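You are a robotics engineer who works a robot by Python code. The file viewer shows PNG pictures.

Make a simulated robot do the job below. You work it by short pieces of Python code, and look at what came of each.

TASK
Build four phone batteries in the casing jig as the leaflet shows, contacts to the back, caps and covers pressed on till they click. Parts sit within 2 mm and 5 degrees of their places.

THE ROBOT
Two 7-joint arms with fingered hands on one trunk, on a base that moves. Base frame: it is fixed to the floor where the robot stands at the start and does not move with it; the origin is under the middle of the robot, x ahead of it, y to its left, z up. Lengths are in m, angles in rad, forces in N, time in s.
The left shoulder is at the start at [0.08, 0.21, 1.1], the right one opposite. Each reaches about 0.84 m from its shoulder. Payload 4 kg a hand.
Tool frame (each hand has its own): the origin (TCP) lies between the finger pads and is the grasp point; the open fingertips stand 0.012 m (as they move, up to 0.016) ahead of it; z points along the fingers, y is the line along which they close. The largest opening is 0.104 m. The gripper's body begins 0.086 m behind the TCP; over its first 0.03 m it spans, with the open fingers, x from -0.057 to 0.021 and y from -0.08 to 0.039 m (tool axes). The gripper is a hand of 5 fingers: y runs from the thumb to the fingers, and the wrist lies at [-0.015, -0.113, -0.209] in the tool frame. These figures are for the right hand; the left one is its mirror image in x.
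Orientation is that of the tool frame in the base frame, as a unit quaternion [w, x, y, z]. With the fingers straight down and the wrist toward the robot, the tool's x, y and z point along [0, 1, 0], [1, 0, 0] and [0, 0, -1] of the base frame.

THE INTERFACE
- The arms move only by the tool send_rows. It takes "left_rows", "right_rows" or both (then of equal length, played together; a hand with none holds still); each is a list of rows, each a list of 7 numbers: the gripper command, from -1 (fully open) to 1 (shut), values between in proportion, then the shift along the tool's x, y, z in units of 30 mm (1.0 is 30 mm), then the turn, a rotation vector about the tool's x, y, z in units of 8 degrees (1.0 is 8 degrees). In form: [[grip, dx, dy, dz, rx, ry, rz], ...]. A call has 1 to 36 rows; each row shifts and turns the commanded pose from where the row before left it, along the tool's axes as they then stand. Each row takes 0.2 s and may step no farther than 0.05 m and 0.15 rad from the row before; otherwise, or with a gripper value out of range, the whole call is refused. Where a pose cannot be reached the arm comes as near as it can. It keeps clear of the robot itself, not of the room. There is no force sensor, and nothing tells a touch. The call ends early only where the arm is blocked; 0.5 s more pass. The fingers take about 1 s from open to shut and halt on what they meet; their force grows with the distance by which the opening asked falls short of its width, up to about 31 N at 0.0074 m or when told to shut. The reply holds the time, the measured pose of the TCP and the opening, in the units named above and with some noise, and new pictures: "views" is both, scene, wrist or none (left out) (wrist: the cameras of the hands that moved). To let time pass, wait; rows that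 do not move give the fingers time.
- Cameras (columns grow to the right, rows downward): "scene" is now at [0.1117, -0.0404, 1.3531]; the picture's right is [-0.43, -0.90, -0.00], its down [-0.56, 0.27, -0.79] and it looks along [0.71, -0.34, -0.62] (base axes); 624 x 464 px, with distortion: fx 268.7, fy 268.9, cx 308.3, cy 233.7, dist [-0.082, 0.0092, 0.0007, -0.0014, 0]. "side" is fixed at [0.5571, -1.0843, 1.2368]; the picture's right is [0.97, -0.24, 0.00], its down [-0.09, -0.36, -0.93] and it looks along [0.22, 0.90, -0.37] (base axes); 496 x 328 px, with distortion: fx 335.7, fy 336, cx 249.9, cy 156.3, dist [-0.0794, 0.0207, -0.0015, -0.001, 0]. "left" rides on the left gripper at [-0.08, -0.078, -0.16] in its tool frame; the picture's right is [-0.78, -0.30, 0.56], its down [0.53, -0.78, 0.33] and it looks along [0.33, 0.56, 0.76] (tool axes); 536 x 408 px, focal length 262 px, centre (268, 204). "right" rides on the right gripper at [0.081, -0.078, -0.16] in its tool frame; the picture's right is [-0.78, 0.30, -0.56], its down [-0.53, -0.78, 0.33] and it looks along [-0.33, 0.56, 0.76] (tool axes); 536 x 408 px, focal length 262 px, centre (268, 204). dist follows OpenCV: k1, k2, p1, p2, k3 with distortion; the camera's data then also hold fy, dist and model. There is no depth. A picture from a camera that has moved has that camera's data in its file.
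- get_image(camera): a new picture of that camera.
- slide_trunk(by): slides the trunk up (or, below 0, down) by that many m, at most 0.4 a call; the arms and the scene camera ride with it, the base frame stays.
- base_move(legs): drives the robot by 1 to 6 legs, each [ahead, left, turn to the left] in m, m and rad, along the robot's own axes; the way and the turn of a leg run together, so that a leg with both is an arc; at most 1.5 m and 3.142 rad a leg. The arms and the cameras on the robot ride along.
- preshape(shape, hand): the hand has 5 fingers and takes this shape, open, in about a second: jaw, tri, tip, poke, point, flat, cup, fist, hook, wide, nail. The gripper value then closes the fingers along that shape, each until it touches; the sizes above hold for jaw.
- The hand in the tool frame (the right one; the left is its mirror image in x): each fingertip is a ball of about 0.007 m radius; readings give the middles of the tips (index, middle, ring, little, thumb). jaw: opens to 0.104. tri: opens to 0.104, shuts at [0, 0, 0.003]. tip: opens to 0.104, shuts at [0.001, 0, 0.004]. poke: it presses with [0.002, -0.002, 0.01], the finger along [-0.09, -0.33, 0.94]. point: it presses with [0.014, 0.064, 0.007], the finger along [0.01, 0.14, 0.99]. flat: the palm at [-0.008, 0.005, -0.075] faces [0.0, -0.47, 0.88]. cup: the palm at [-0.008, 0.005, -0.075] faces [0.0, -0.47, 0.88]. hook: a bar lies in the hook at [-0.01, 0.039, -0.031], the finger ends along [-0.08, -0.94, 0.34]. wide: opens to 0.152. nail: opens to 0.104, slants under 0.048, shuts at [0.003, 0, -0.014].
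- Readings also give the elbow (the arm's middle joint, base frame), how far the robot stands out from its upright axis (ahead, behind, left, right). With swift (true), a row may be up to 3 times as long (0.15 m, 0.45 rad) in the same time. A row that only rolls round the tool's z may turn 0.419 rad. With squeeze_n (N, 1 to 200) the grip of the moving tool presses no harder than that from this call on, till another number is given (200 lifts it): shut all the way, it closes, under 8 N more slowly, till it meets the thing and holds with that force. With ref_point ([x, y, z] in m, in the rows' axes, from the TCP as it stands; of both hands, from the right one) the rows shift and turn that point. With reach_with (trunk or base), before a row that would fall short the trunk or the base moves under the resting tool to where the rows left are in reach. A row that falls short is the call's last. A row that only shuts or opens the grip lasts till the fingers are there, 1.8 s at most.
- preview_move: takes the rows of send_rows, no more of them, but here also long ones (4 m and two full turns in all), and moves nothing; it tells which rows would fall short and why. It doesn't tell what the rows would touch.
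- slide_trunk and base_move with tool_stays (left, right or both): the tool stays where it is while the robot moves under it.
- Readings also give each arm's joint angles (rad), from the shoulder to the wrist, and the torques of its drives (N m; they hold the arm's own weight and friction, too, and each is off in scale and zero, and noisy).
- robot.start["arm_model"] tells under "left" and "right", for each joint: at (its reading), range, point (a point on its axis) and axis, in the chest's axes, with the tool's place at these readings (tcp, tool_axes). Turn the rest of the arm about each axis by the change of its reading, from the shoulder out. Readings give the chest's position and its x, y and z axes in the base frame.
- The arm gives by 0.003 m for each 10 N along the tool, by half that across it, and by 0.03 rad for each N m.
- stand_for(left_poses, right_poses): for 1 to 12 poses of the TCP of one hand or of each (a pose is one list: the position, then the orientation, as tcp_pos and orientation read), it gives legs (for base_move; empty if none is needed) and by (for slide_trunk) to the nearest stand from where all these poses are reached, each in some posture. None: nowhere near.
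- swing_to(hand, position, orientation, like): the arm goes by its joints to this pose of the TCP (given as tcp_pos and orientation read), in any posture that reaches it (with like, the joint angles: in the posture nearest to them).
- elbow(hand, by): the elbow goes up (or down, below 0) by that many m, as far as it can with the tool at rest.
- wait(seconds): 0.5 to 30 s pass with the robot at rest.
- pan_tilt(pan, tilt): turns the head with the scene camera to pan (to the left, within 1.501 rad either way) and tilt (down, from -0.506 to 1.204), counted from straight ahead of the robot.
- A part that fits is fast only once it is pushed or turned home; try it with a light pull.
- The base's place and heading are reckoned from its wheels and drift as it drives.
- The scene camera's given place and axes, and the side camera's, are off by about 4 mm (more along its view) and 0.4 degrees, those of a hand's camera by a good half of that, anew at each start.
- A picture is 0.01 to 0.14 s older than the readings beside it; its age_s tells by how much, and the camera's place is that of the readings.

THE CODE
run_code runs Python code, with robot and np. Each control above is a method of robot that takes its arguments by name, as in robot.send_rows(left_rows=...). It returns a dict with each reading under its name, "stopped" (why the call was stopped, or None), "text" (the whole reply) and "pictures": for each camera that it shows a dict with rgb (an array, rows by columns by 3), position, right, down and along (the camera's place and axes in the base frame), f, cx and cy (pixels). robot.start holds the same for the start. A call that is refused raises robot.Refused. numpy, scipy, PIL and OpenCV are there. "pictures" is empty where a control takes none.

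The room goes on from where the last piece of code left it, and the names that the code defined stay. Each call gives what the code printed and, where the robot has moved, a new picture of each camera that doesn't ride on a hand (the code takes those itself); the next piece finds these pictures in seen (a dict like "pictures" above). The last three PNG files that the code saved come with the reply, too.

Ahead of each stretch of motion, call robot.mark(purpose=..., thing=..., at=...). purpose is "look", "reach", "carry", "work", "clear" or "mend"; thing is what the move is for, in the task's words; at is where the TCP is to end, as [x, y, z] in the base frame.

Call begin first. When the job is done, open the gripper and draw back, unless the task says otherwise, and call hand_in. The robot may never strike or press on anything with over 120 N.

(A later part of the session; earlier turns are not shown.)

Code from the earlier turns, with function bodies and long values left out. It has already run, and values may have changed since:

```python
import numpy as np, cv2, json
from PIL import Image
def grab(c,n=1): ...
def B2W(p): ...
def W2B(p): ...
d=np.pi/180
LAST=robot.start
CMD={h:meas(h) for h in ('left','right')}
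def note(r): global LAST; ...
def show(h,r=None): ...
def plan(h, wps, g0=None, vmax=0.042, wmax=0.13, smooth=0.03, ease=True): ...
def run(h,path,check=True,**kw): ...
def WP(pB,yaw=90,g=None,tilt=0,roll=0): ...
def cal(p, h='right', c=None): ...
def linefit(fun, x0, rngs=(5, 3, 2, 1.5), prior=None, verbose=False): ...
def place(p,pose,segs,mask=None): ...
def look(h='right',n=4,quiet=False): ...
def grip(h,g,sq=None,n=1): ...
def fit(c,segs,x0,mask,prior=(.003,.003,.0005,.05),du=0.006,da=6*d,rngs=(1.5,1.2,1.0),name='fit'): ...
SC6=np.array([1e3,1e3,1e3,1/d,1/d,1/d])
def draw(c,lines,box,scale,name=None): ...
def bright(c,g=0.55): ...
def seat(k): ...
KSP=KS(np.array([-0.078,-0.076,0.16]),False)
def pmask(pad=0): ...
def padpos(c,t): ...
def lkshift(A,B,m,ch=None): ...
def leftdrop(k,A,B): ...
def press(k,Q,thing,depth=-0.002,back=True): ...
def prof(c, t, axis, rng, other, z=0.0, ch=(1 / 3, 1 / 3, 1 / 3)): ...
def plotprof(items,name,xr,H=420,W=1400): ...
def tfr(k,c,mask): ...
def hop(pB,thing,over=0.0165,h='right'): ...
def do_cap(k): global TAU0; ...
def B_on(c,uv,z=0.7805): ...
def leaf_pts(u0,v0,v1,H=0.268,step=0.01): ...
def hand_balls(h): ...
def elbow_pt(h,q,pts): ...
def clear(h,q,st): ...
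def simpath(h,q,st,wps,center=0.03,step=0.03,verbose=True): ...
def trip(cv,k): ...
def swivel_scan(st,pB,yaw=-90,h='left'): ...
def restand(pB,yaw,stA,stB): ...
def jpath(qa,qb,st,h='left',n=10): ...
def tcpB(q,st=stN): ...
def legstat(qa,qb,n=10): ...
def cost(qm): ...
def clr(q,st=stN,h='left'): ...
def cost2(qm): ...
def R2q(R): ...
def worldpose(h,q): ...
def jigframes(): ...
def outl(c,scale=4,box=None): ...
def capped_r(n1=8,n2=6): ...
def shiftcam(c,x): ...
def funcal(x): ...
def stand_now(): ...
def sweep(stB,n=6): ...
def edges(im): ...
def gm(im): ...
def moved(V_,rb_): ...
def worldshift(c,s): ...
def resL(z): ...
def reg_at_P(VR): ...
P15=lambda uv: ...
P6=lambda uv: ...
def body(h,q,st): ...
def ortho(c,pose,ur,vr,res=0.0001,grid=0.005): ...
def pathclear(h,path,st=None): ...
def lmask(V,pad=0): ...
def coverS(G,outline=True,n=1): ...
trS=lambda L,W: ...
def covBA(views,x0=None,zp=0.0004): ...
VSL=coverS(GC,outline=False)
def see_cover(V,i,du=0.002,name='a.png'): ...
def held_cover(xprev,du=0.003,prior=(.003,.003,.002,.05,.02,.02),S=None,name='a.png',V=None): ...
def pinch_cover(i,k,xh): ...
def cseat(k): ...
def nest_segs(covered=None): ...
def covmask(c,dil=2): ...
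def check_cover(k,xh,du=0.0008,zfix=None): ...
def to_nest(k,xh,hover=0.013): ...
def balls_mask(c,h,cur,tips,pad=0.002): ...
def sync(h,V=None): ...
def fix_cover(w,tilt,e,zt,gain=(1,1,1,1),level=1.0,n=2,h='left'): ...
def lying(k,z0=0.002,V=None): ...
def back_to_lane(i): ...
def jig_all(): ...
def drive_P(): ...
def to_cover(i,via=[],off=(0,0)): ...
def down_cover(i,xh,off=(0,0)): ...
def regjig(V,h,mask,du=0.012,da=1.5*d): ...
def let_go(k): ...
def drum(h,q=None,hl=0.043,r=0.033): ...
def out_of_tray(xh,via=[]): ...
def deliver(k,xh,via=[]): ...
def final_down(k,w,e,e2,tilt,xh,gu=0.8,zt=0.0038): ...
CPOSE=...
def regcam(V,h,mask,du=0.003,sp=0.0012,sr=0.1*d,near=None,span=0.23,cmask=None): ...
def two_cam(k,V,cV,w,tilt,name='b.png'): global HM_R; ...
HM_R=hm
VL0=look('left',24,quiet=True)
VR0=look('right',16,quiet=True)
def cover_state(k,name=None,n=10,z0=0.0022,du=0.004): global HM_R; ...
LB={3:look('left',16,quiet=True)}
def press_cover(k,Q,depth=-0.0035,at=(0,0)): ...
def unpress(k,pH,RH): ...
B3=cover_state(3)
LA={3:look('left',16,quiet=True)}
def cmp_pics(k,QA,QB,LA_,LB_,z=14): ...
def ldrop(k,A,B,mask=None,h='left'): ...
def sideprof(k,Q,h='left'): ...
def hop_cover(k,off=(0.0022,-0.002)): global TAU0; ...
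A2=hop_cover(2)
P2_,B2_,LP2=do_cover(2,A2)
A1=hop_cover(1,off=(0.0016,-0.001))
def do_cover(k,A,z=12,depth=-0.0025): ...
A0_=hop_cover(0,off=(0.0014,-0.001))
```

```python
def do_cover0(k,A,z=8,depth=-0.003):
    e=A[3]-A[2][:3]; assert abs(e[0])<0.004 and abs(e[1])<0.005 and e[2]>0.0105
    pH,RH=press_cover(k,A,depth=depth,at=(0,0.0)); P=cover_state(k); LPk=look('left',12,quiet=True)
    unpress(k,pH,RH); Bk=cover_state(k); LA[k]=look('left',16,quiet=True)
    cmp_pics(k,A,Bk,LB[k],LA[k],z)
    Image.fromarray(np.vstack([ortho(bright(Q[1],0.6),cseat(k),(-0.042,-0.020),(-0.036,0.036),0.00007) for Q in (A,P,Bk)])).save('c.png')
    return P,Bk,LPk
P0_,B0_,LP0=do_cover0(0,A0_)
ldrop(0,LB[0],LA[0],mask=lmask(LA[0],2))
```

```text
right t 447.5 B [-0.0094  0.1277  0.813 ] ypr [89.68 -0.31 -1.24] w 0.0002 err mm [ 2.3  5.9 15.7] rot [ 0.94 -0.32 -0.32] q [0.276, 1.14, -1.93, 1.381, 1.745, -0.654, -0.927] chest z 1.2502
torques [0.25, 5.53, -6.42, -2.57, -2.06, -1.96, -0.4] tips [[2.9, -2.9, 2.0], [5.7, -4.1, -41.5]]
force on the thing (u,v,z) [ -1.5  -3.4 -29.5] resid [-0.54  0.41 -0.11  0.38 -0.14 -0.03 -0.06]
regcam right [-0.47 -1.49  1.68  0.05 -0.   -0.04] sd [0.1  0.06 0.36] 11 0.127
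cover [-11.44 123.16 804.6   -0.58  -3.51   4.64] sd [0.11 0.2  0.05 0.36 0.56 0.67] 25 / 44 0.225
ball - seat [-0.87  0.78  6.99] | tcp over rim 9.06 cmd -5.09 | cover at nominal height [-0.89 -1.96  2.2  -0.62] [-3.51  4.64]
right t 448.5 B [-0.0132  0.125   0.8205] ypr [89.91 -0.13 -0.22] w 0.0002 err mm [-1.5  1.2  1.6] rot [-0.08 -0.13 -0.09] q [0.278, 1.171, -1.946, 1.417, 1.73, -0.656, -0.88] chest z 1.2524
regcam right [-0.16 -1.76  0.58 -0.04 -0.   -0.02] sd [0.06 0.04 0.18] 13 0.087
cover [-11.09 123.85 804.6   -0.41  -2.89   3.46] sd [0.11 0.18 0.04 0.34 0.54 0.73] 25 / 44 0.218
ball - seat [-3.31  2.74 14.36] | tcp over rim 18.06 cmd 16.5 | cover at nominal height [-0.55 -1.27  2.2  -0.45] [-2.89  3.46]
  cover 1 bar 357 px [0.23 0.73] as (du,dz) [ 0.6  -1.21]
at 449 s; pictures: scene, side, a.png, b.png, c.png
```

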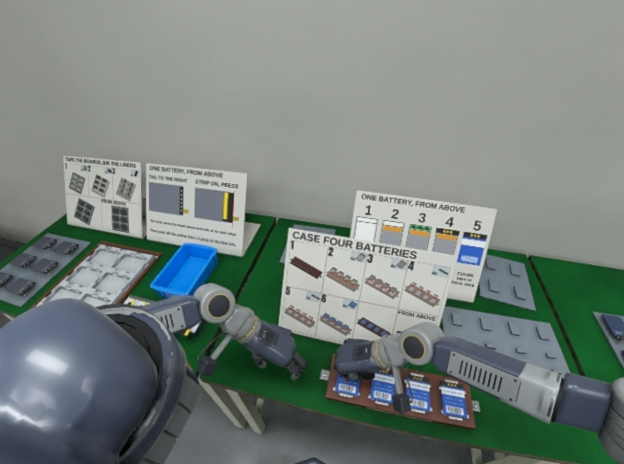

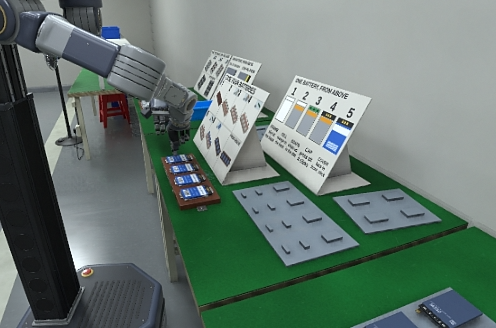

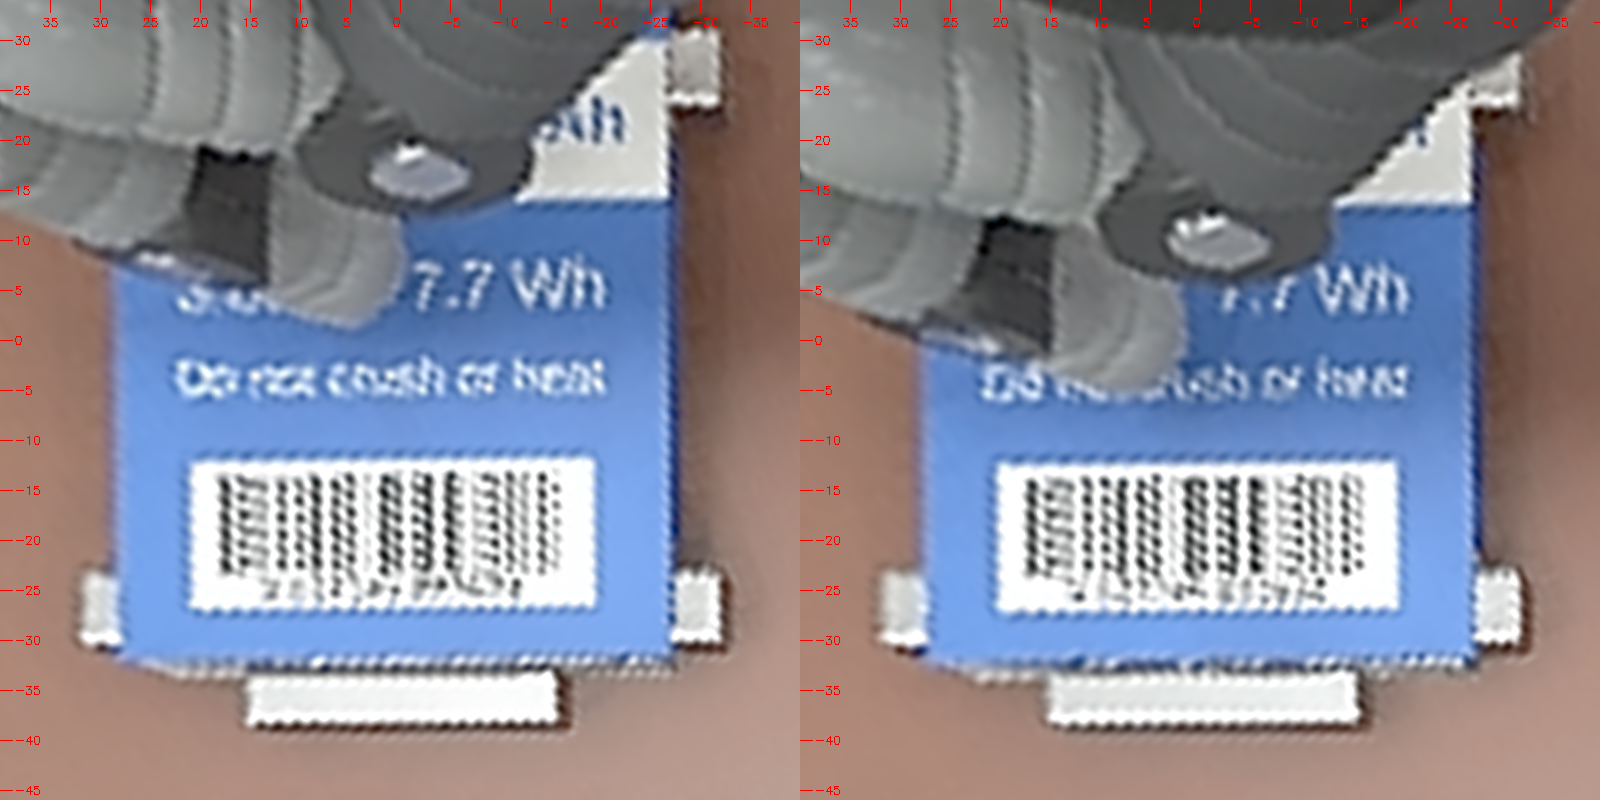

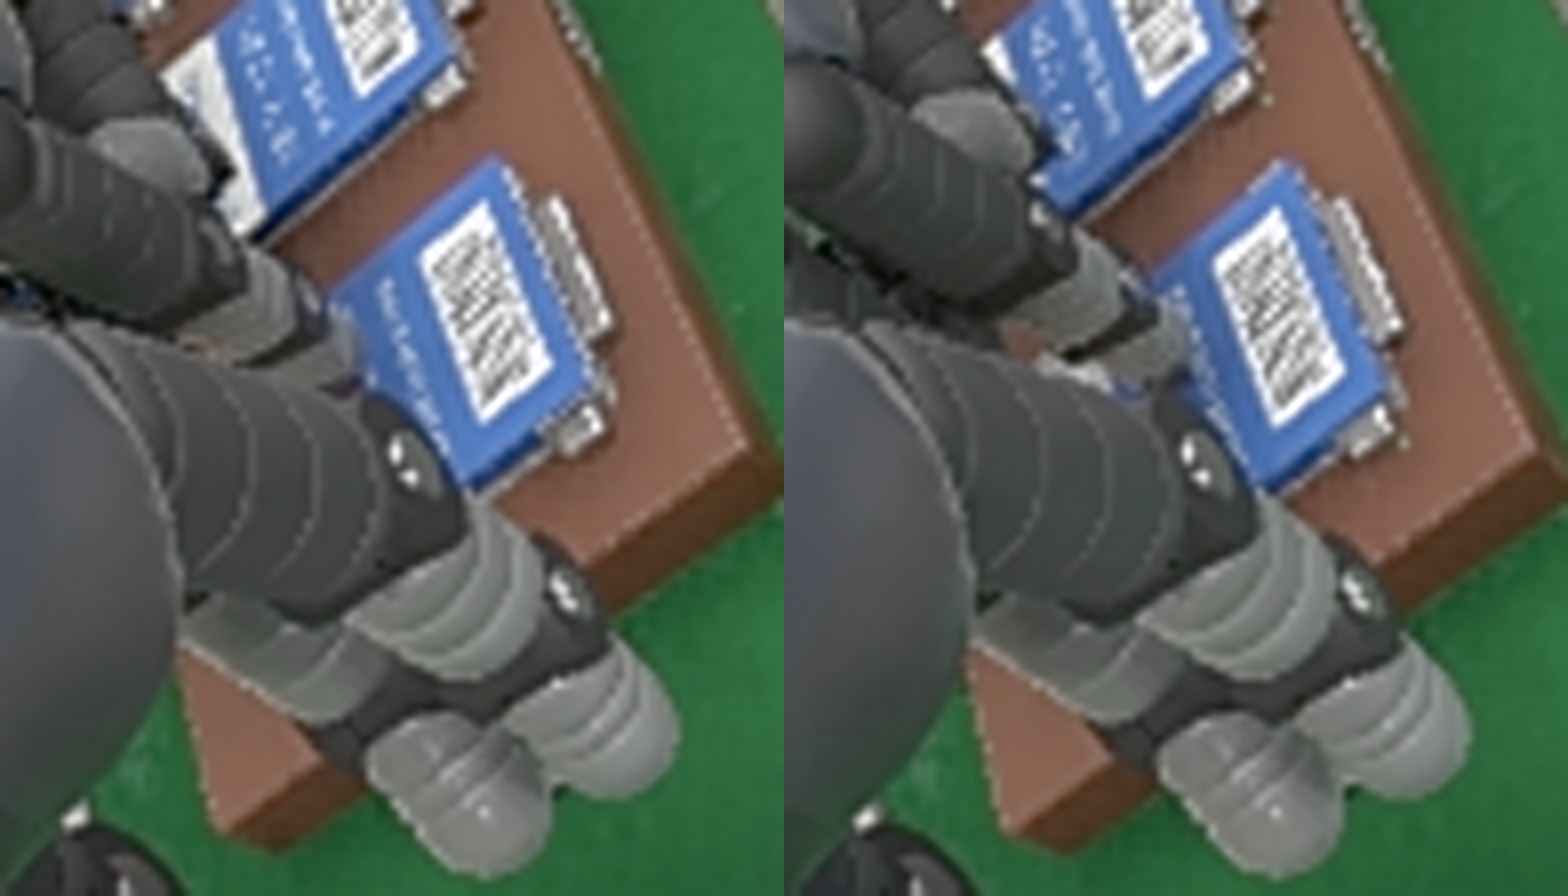

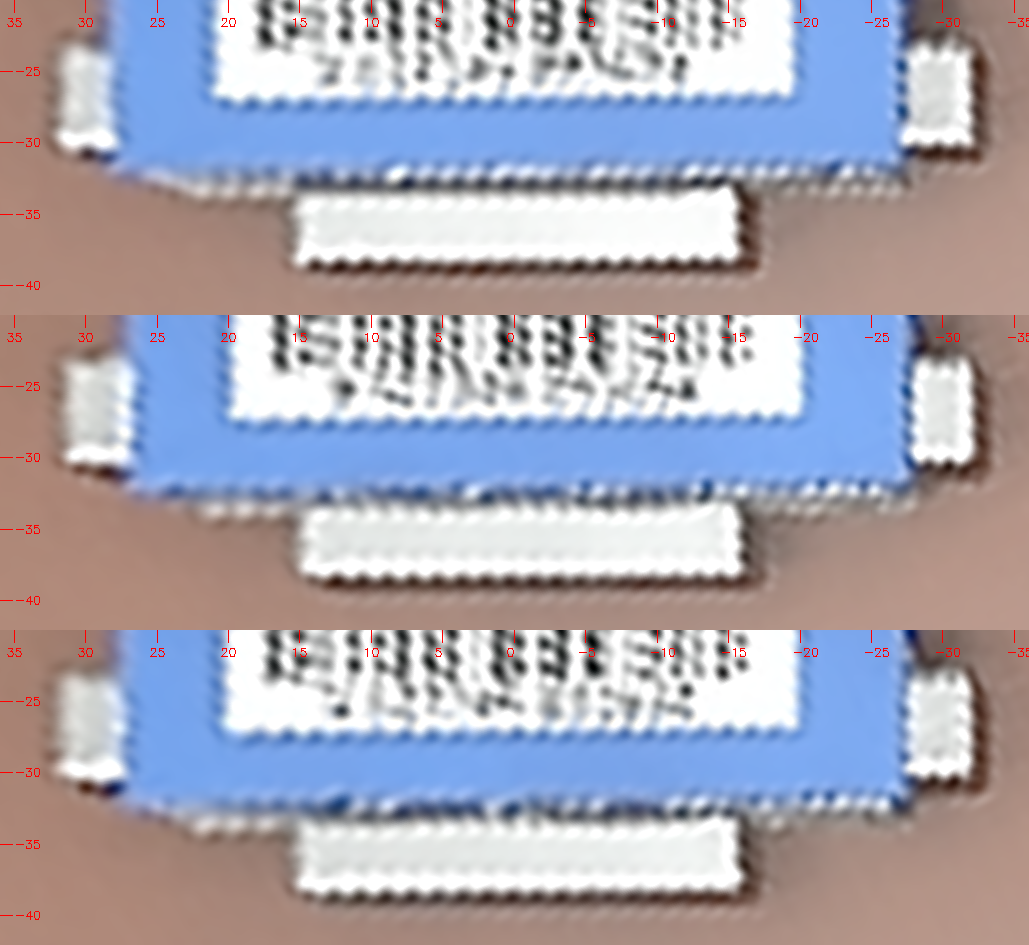

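```python
PARKR=[-0.04,-0.24,0.885]
p,R=CMD['right']; pB=W2B(p)
path=plan('right',[WP(pB+[-0.004,-0.008,0.035],90,roll=-0.3),WP([-0.03,0.0,0.875],90),WP(PARKR,90)],smooth=0.025,vmax=0.042)
print(len(path)); assert pathclear('right',path)>0.03
robot.mark(purpose='clear',thing='the four finished batteries',at=B2W(PARKR).tolist())
run('right',path)
VRF=look('right',24,quiet=True); VLF=look('left',24,quiet=True)
Image.fromarray(draw(bright(cal(VRF),0.7),[],(170,20,370,240),6)).save('a.png')
Image.fromarray(draw(bright(cal(VLF,'left'),0.7),[],(160,25,310,215),7)).save('b.png')
```

```text
11
clearance 0.095 ('hand', 'L1') joint margin 0.63 end q [ 1.1   1.27 -1.76  1.27  2.   -1.38 -1.76]
right t 451.8 B [-0.0389 -0.2379  0.8871] ypr [89.91 -0.13 -0.22] w 0.0002 err mm [1.1 2.1 2.1] rot [ 0.22 -0.13 -0.09] q [1.091, 1.354, -1.85, 1.292, 2.107, -1.316, -1.778] chest z 1.2485
at 452 s; pictures: scene, side, a.png, b.png
```

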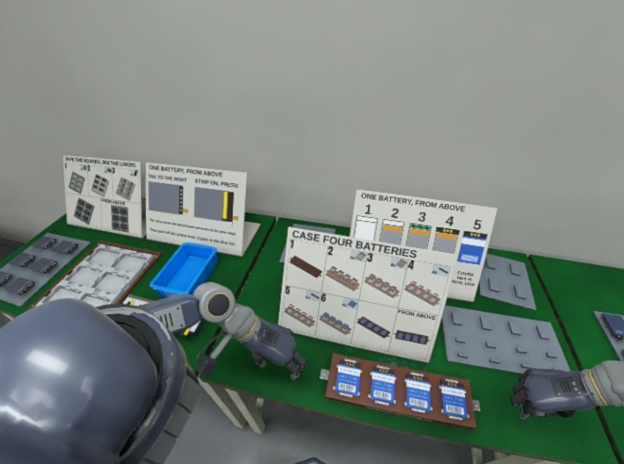

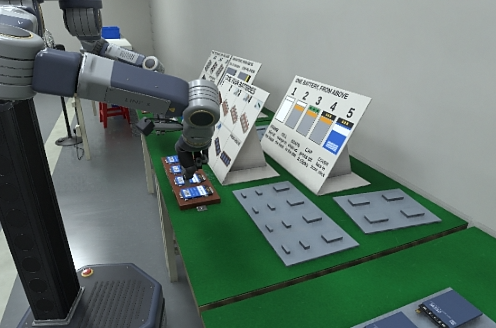

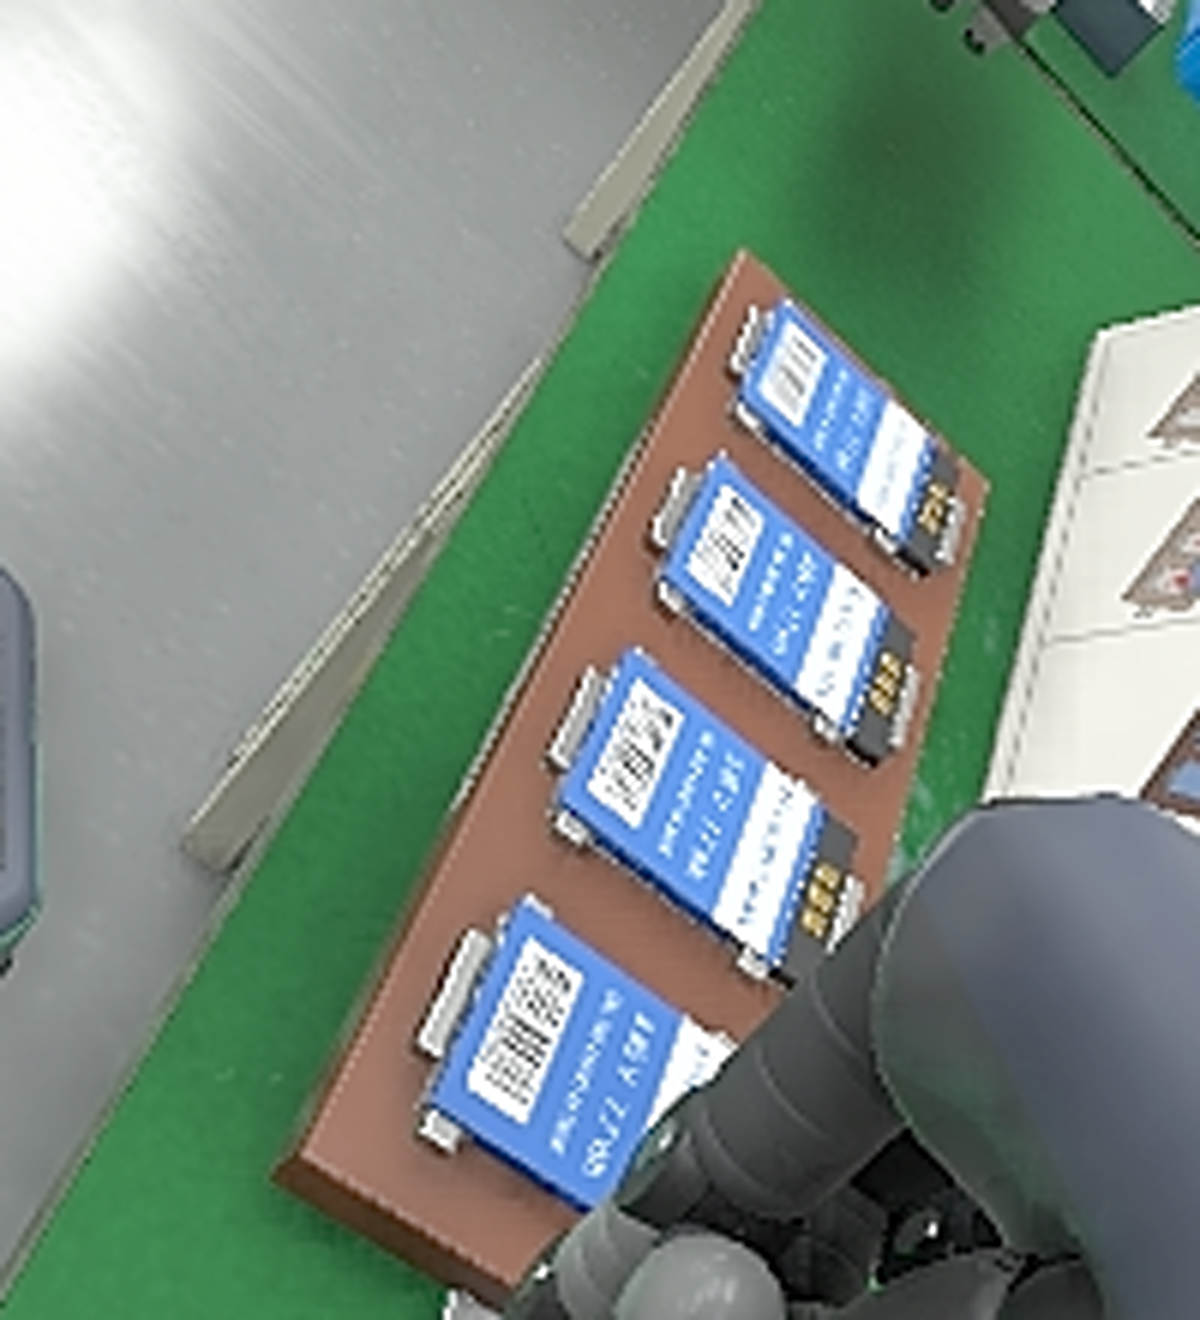

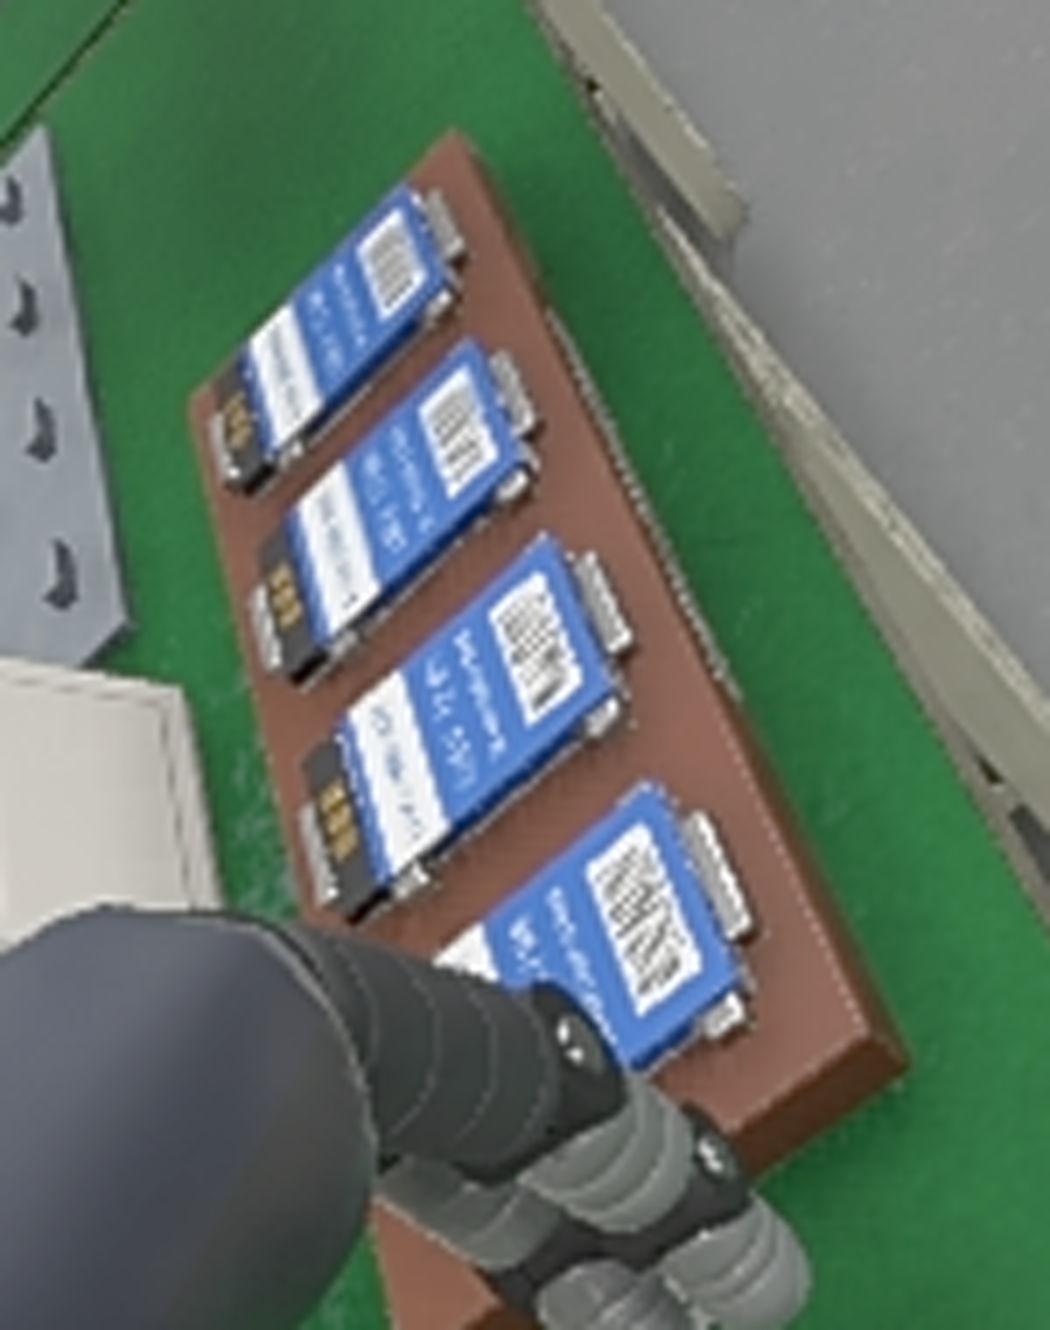

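```python
def final_meas(VL,VR):
    global HM_R
    HM_R=pmask(1); sav=dict(CPOSE); CPOSE.clear()
    try:
        cl,il=regcam(VL,'left',lmask(VL,2)|covmask(cal(VL,'left'),1),near=np.array([0,0,0.802]),span=0.3,du=0.003)
        cr,ir=regcam(VR,'right',pmask(1)|covmask(cal(VR),1),near=np.array([0,0,0.802]),span=0.3,du=0.003)
    finally: CPOSE.update(sav)
    out=[]
    for k in range(4):
        x0=np.r_[cseat(k)+[0,0,0.0016,0],0,0]; ml=lmask(VL,1); mr=pmask(0)
        x,i=linefit(lambda x:place(cl,x,VSL,ml)+place(cr,x,VSL,mr),x0,rngs=(1.6,1.2,1.0),prior=np.array([.002,.002,.002,.02,.01,.01]))
        y,j=linefit(lambda x:place(cl,x,KSP,ml)+place(cr,x,KSP,mr),seat(k)+[0,0,0.001,0],rngs=(1.3,1.0,0.9),prior=np.array([.002,.002,.002,.01]))
        print(' frame',k+1,'cover - seat',((x[:4]-cseat(k))*SC6[:4]).round(2),'tilt',(x[4:]/d).round(2),i['n'],'| cap - seat',((y-seat(k))*SC6[:4]).round(2),j['n']); out.append(x)
    return cl,cr,out
print('before'); b=final_meas(VL0,VR0); print('after'); a=final_meas(VLF,VRF)
print('drop mm',[round((q[2]-p[2])*1e3,2) for p,q in zip(b[2],a[2])])
for k in (3,2,1,0): ldrop(k,VL0,VLF,mask=lmask(VLF,2))
Image.fromarray(np.vstack([np.hstack([ortho(bright(c,0.65),cseat(k)+[0,0,0.001,0],(-0.042,0.052),(-0.036,0.036),0.0002) for k in range(4)]) for c in (a[0],a[1])])).save('a.png')
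S=grab('scene',12); Image.fromarray(S['rgb']).crop((270,180,500,440)).resize((1150,1300),Image.BICUBIC).save('b.png')
```

```text
before
regcam left [-1.1   2.11  1.81  0.06  0.03 -0.04] sd [0.17 0.47 0.31] 38 0.142
regcam right [-0.23 -2.1  -1.57 -0.03 -0.16 -0.06] sd [0.18 0.6  0.43] 62 0.208
 frame 1 cover - seat [0.13 0.14 2.88 0.52] tilt [0.29 0.06] 32 | cap - seat [ 0.   -0.29  1.05  0.  ] 6
 frame 2 cover - seat [ 0.22  0.34  2.33 -0.27] tilt [-0.02  1.19] 88 | cap - seat [-0.66  0.2   1.23  0.01] 14
 frame 3 cover - seat [ 0.37  0.26  2.27 -0.84] tilt [-0.1  1.3] 88 | cap - seat [ 0.   -0.15  1.17  0.  ] 12
 frame 4 cover - seat [ 0.16  0.32  2.1  -0.46] tilt [-0.43  1.53] 58 | cap - seat [-0.71  0.23  1.32 -0.02] 17
after
regcam left [-1.19  1.8   2.36  0.04 -0.01 -0.03] sd [0.12 0.35 0.24] 36 0.108
regcam right [ 0.3  -1.48 -0.04 -0.06 -0.08 -0.06] sd [0.19 0.52 0.43] 41 0.186
 frame 1 cover - seat [0.26 0.12 1.05 0.7 ] tilt [0.22 0.89] 60 | cap - seat [ 0.   -0.08  0.91  0.  ] 6
 frame 2 cover - seat [ 0.78  0.27  0.74 -0.46] tilt [-0.17  1.3 ] 88 | cap - seat [-0.64  0.02  0.97  0.01] 14
 frame 3 cover - seat [ 0.78 -0.13  0.74 -0.82] tilt [-0.05  1.19] 88 | cap - seat [-0.12 -0.25  1.08  0.  ] 18
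 frame 4 cover - seat [ 1.17  0.54  0.64 -0.29] tilt [-0.6  1. ] 45 | cap - seat [-0.    0.26  1.03 -0.  ] 3
drop mm [np.float64(-1.84), np.float64(-1.59), np.float64(-1.53), np.float64(-1.46)]
  cover 4 bar 148 px [0.19 0.86] as (du,dz) [ 0.84 -1.3 ]
  cover 4 band 146 px [0.19 0.82] as (du,dz) [ 0.91 -1.29]
  cover 4 pads 59 px [-0.15  0.26] as (du,dz) [ 0.58 -0.14]
cover 4 against its cap (du,dz): bar [ 0.26 -1.16] band [ 0.33 -1.16]
  cover 3 bar 194 px [0.41 0.57] as (du,dz) [ 0.19 -1.18]
  cover 3 band 194 px [0.42 0.45] as (du,dz) [ 0.13 -1.08]
  cover 3 pads 65 px [ 0.11 -0.07] as (du,dz) [-0.23 -0.04]
cover 3 against its cap (du,dz): bar [ 0.42 -1.14] band [ 0.36 -1.04]
  cover 2 bar 269 px [0.43 0.79] as (du,dz) [ 0.46 -1.45]
  cover 2 band 274 px [ 0.12 -0.6 ] as (du,dz) [-0.9   0.64]
  cover 2 pads 88 px [ 0.21 -0.14] as (du,dz) [-0.4  -0.06]
cover 2 against its cap (du,dz): bar [ 0.86 -1.4 ] band [-0.5  0.7]
  cover 1 bar 352 px [0.7  0.77] as (du,dz) [ 0.25 -1.74]
at 452 s; pictures: a.png, b.png
```

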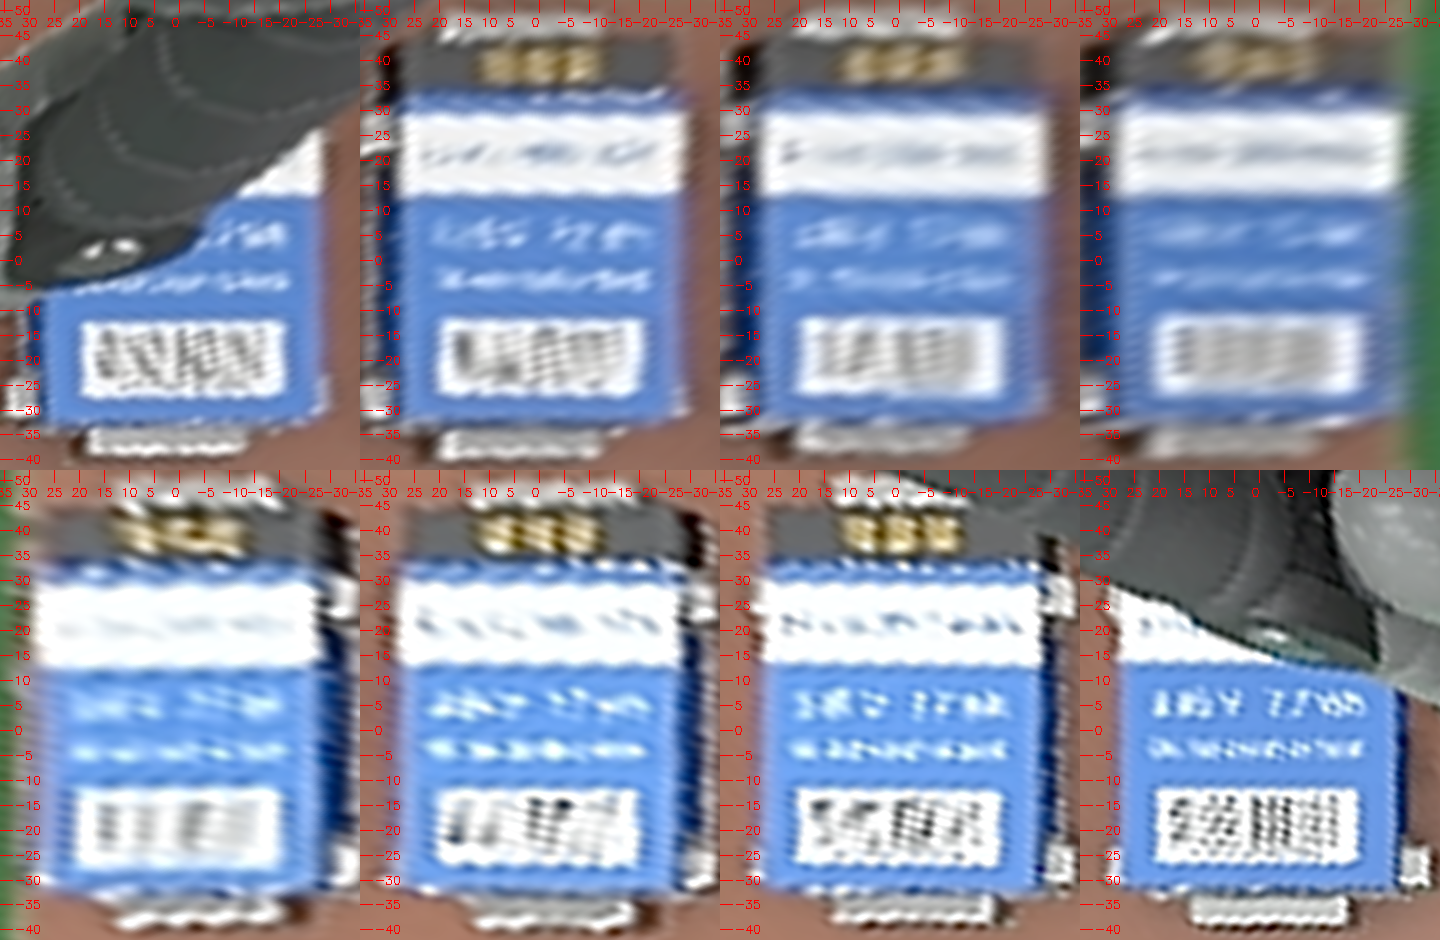

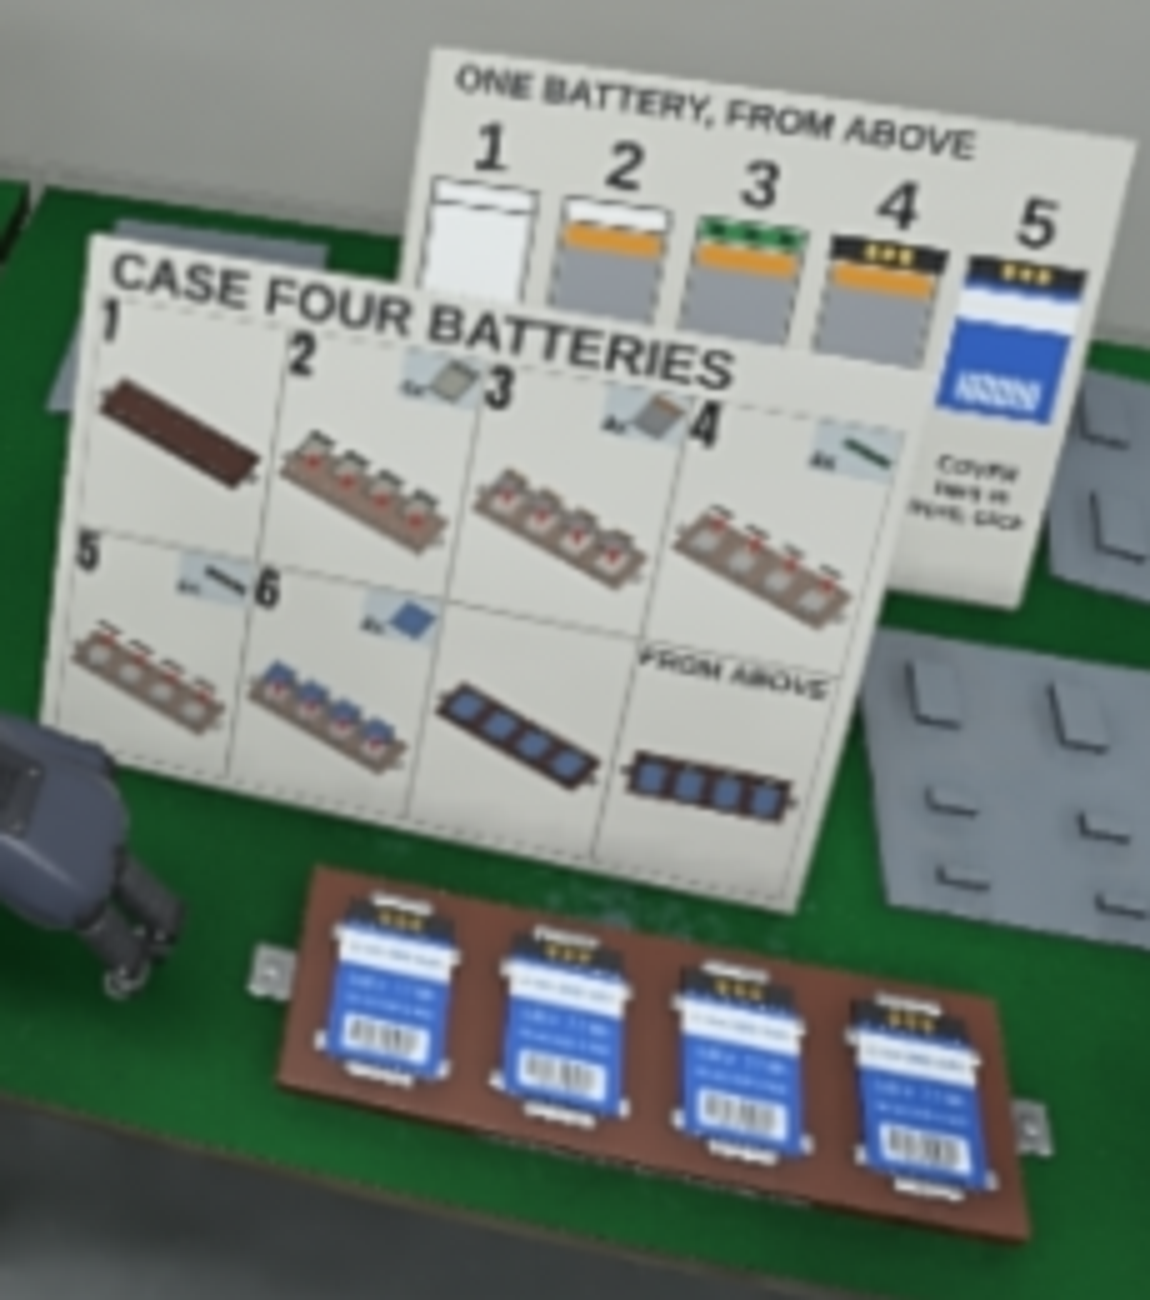

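```python
robot.mark(purpose='clear',thing='open both hands, job finished',at=CMD['right'][0].tolist())
r=note(robot.preshape(shape='jaw',hand='right')); print(r['stopped'])
grip('left',-1); show('right')
print(LAST['left_gripper_width'],LAST['right_gripper_width'])
S=grab('scene',8); Image.fromarray(S['rgb']).resize((1560,1160),Image.BICUBIC).save('a.png')
Image.fromarray(robot.start['pictures']['side']['rgb']).save('b.png')
```

```text
None
left t 458.2 B [-0.0444  0.2864  0.8651] ypr [-89.96   0.41  -0.72] w 0.0961 err mm [0.6 1.4 0.1] rot [-0.22 -0.41  0.04] q [1.744, 1.175, -2.108, 2.007, 1.574, -0.925, -1.134] chest z 1.2485
right t 458.2 B [-0.0389 -0.2379  0.8871] ypr [89.91 -0.13 -0.22] w 0.0977 err mm [1.1 2.1 2.1] rot [ 0.22 -0.13 -0.09] q [1.091, 1.354, -1.848, 1.292, 2.107, -1.316, -1.778] chest z 1.2485
0.0961 0.0977
at 463 s; pictures: scene, side, a.png, b.png
```

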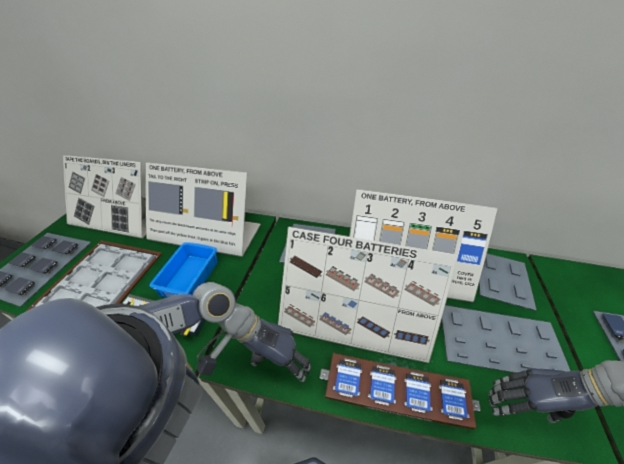

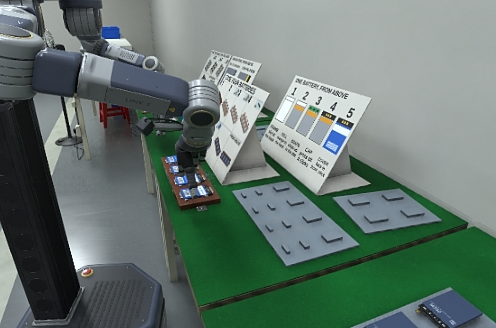

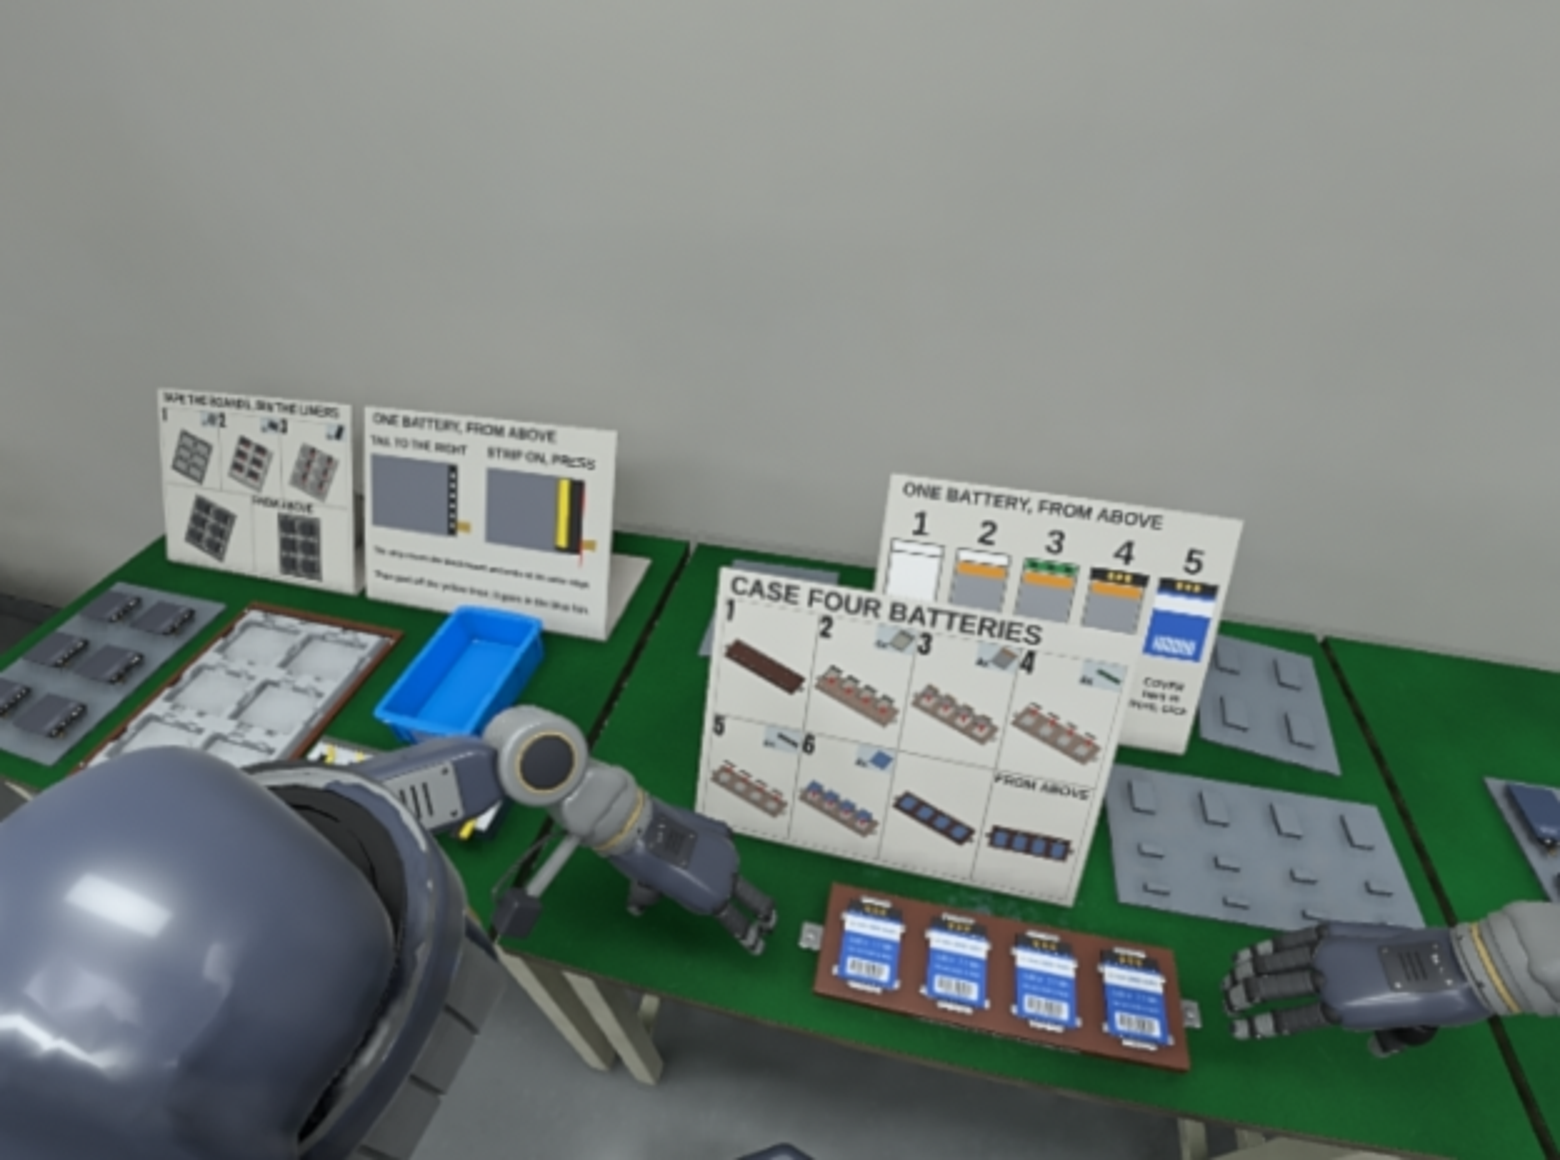

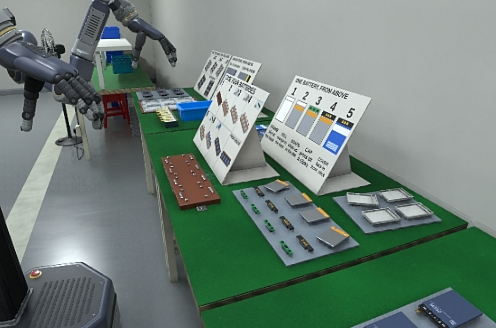

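Request:
hand_in()

```text
Handed in.
```

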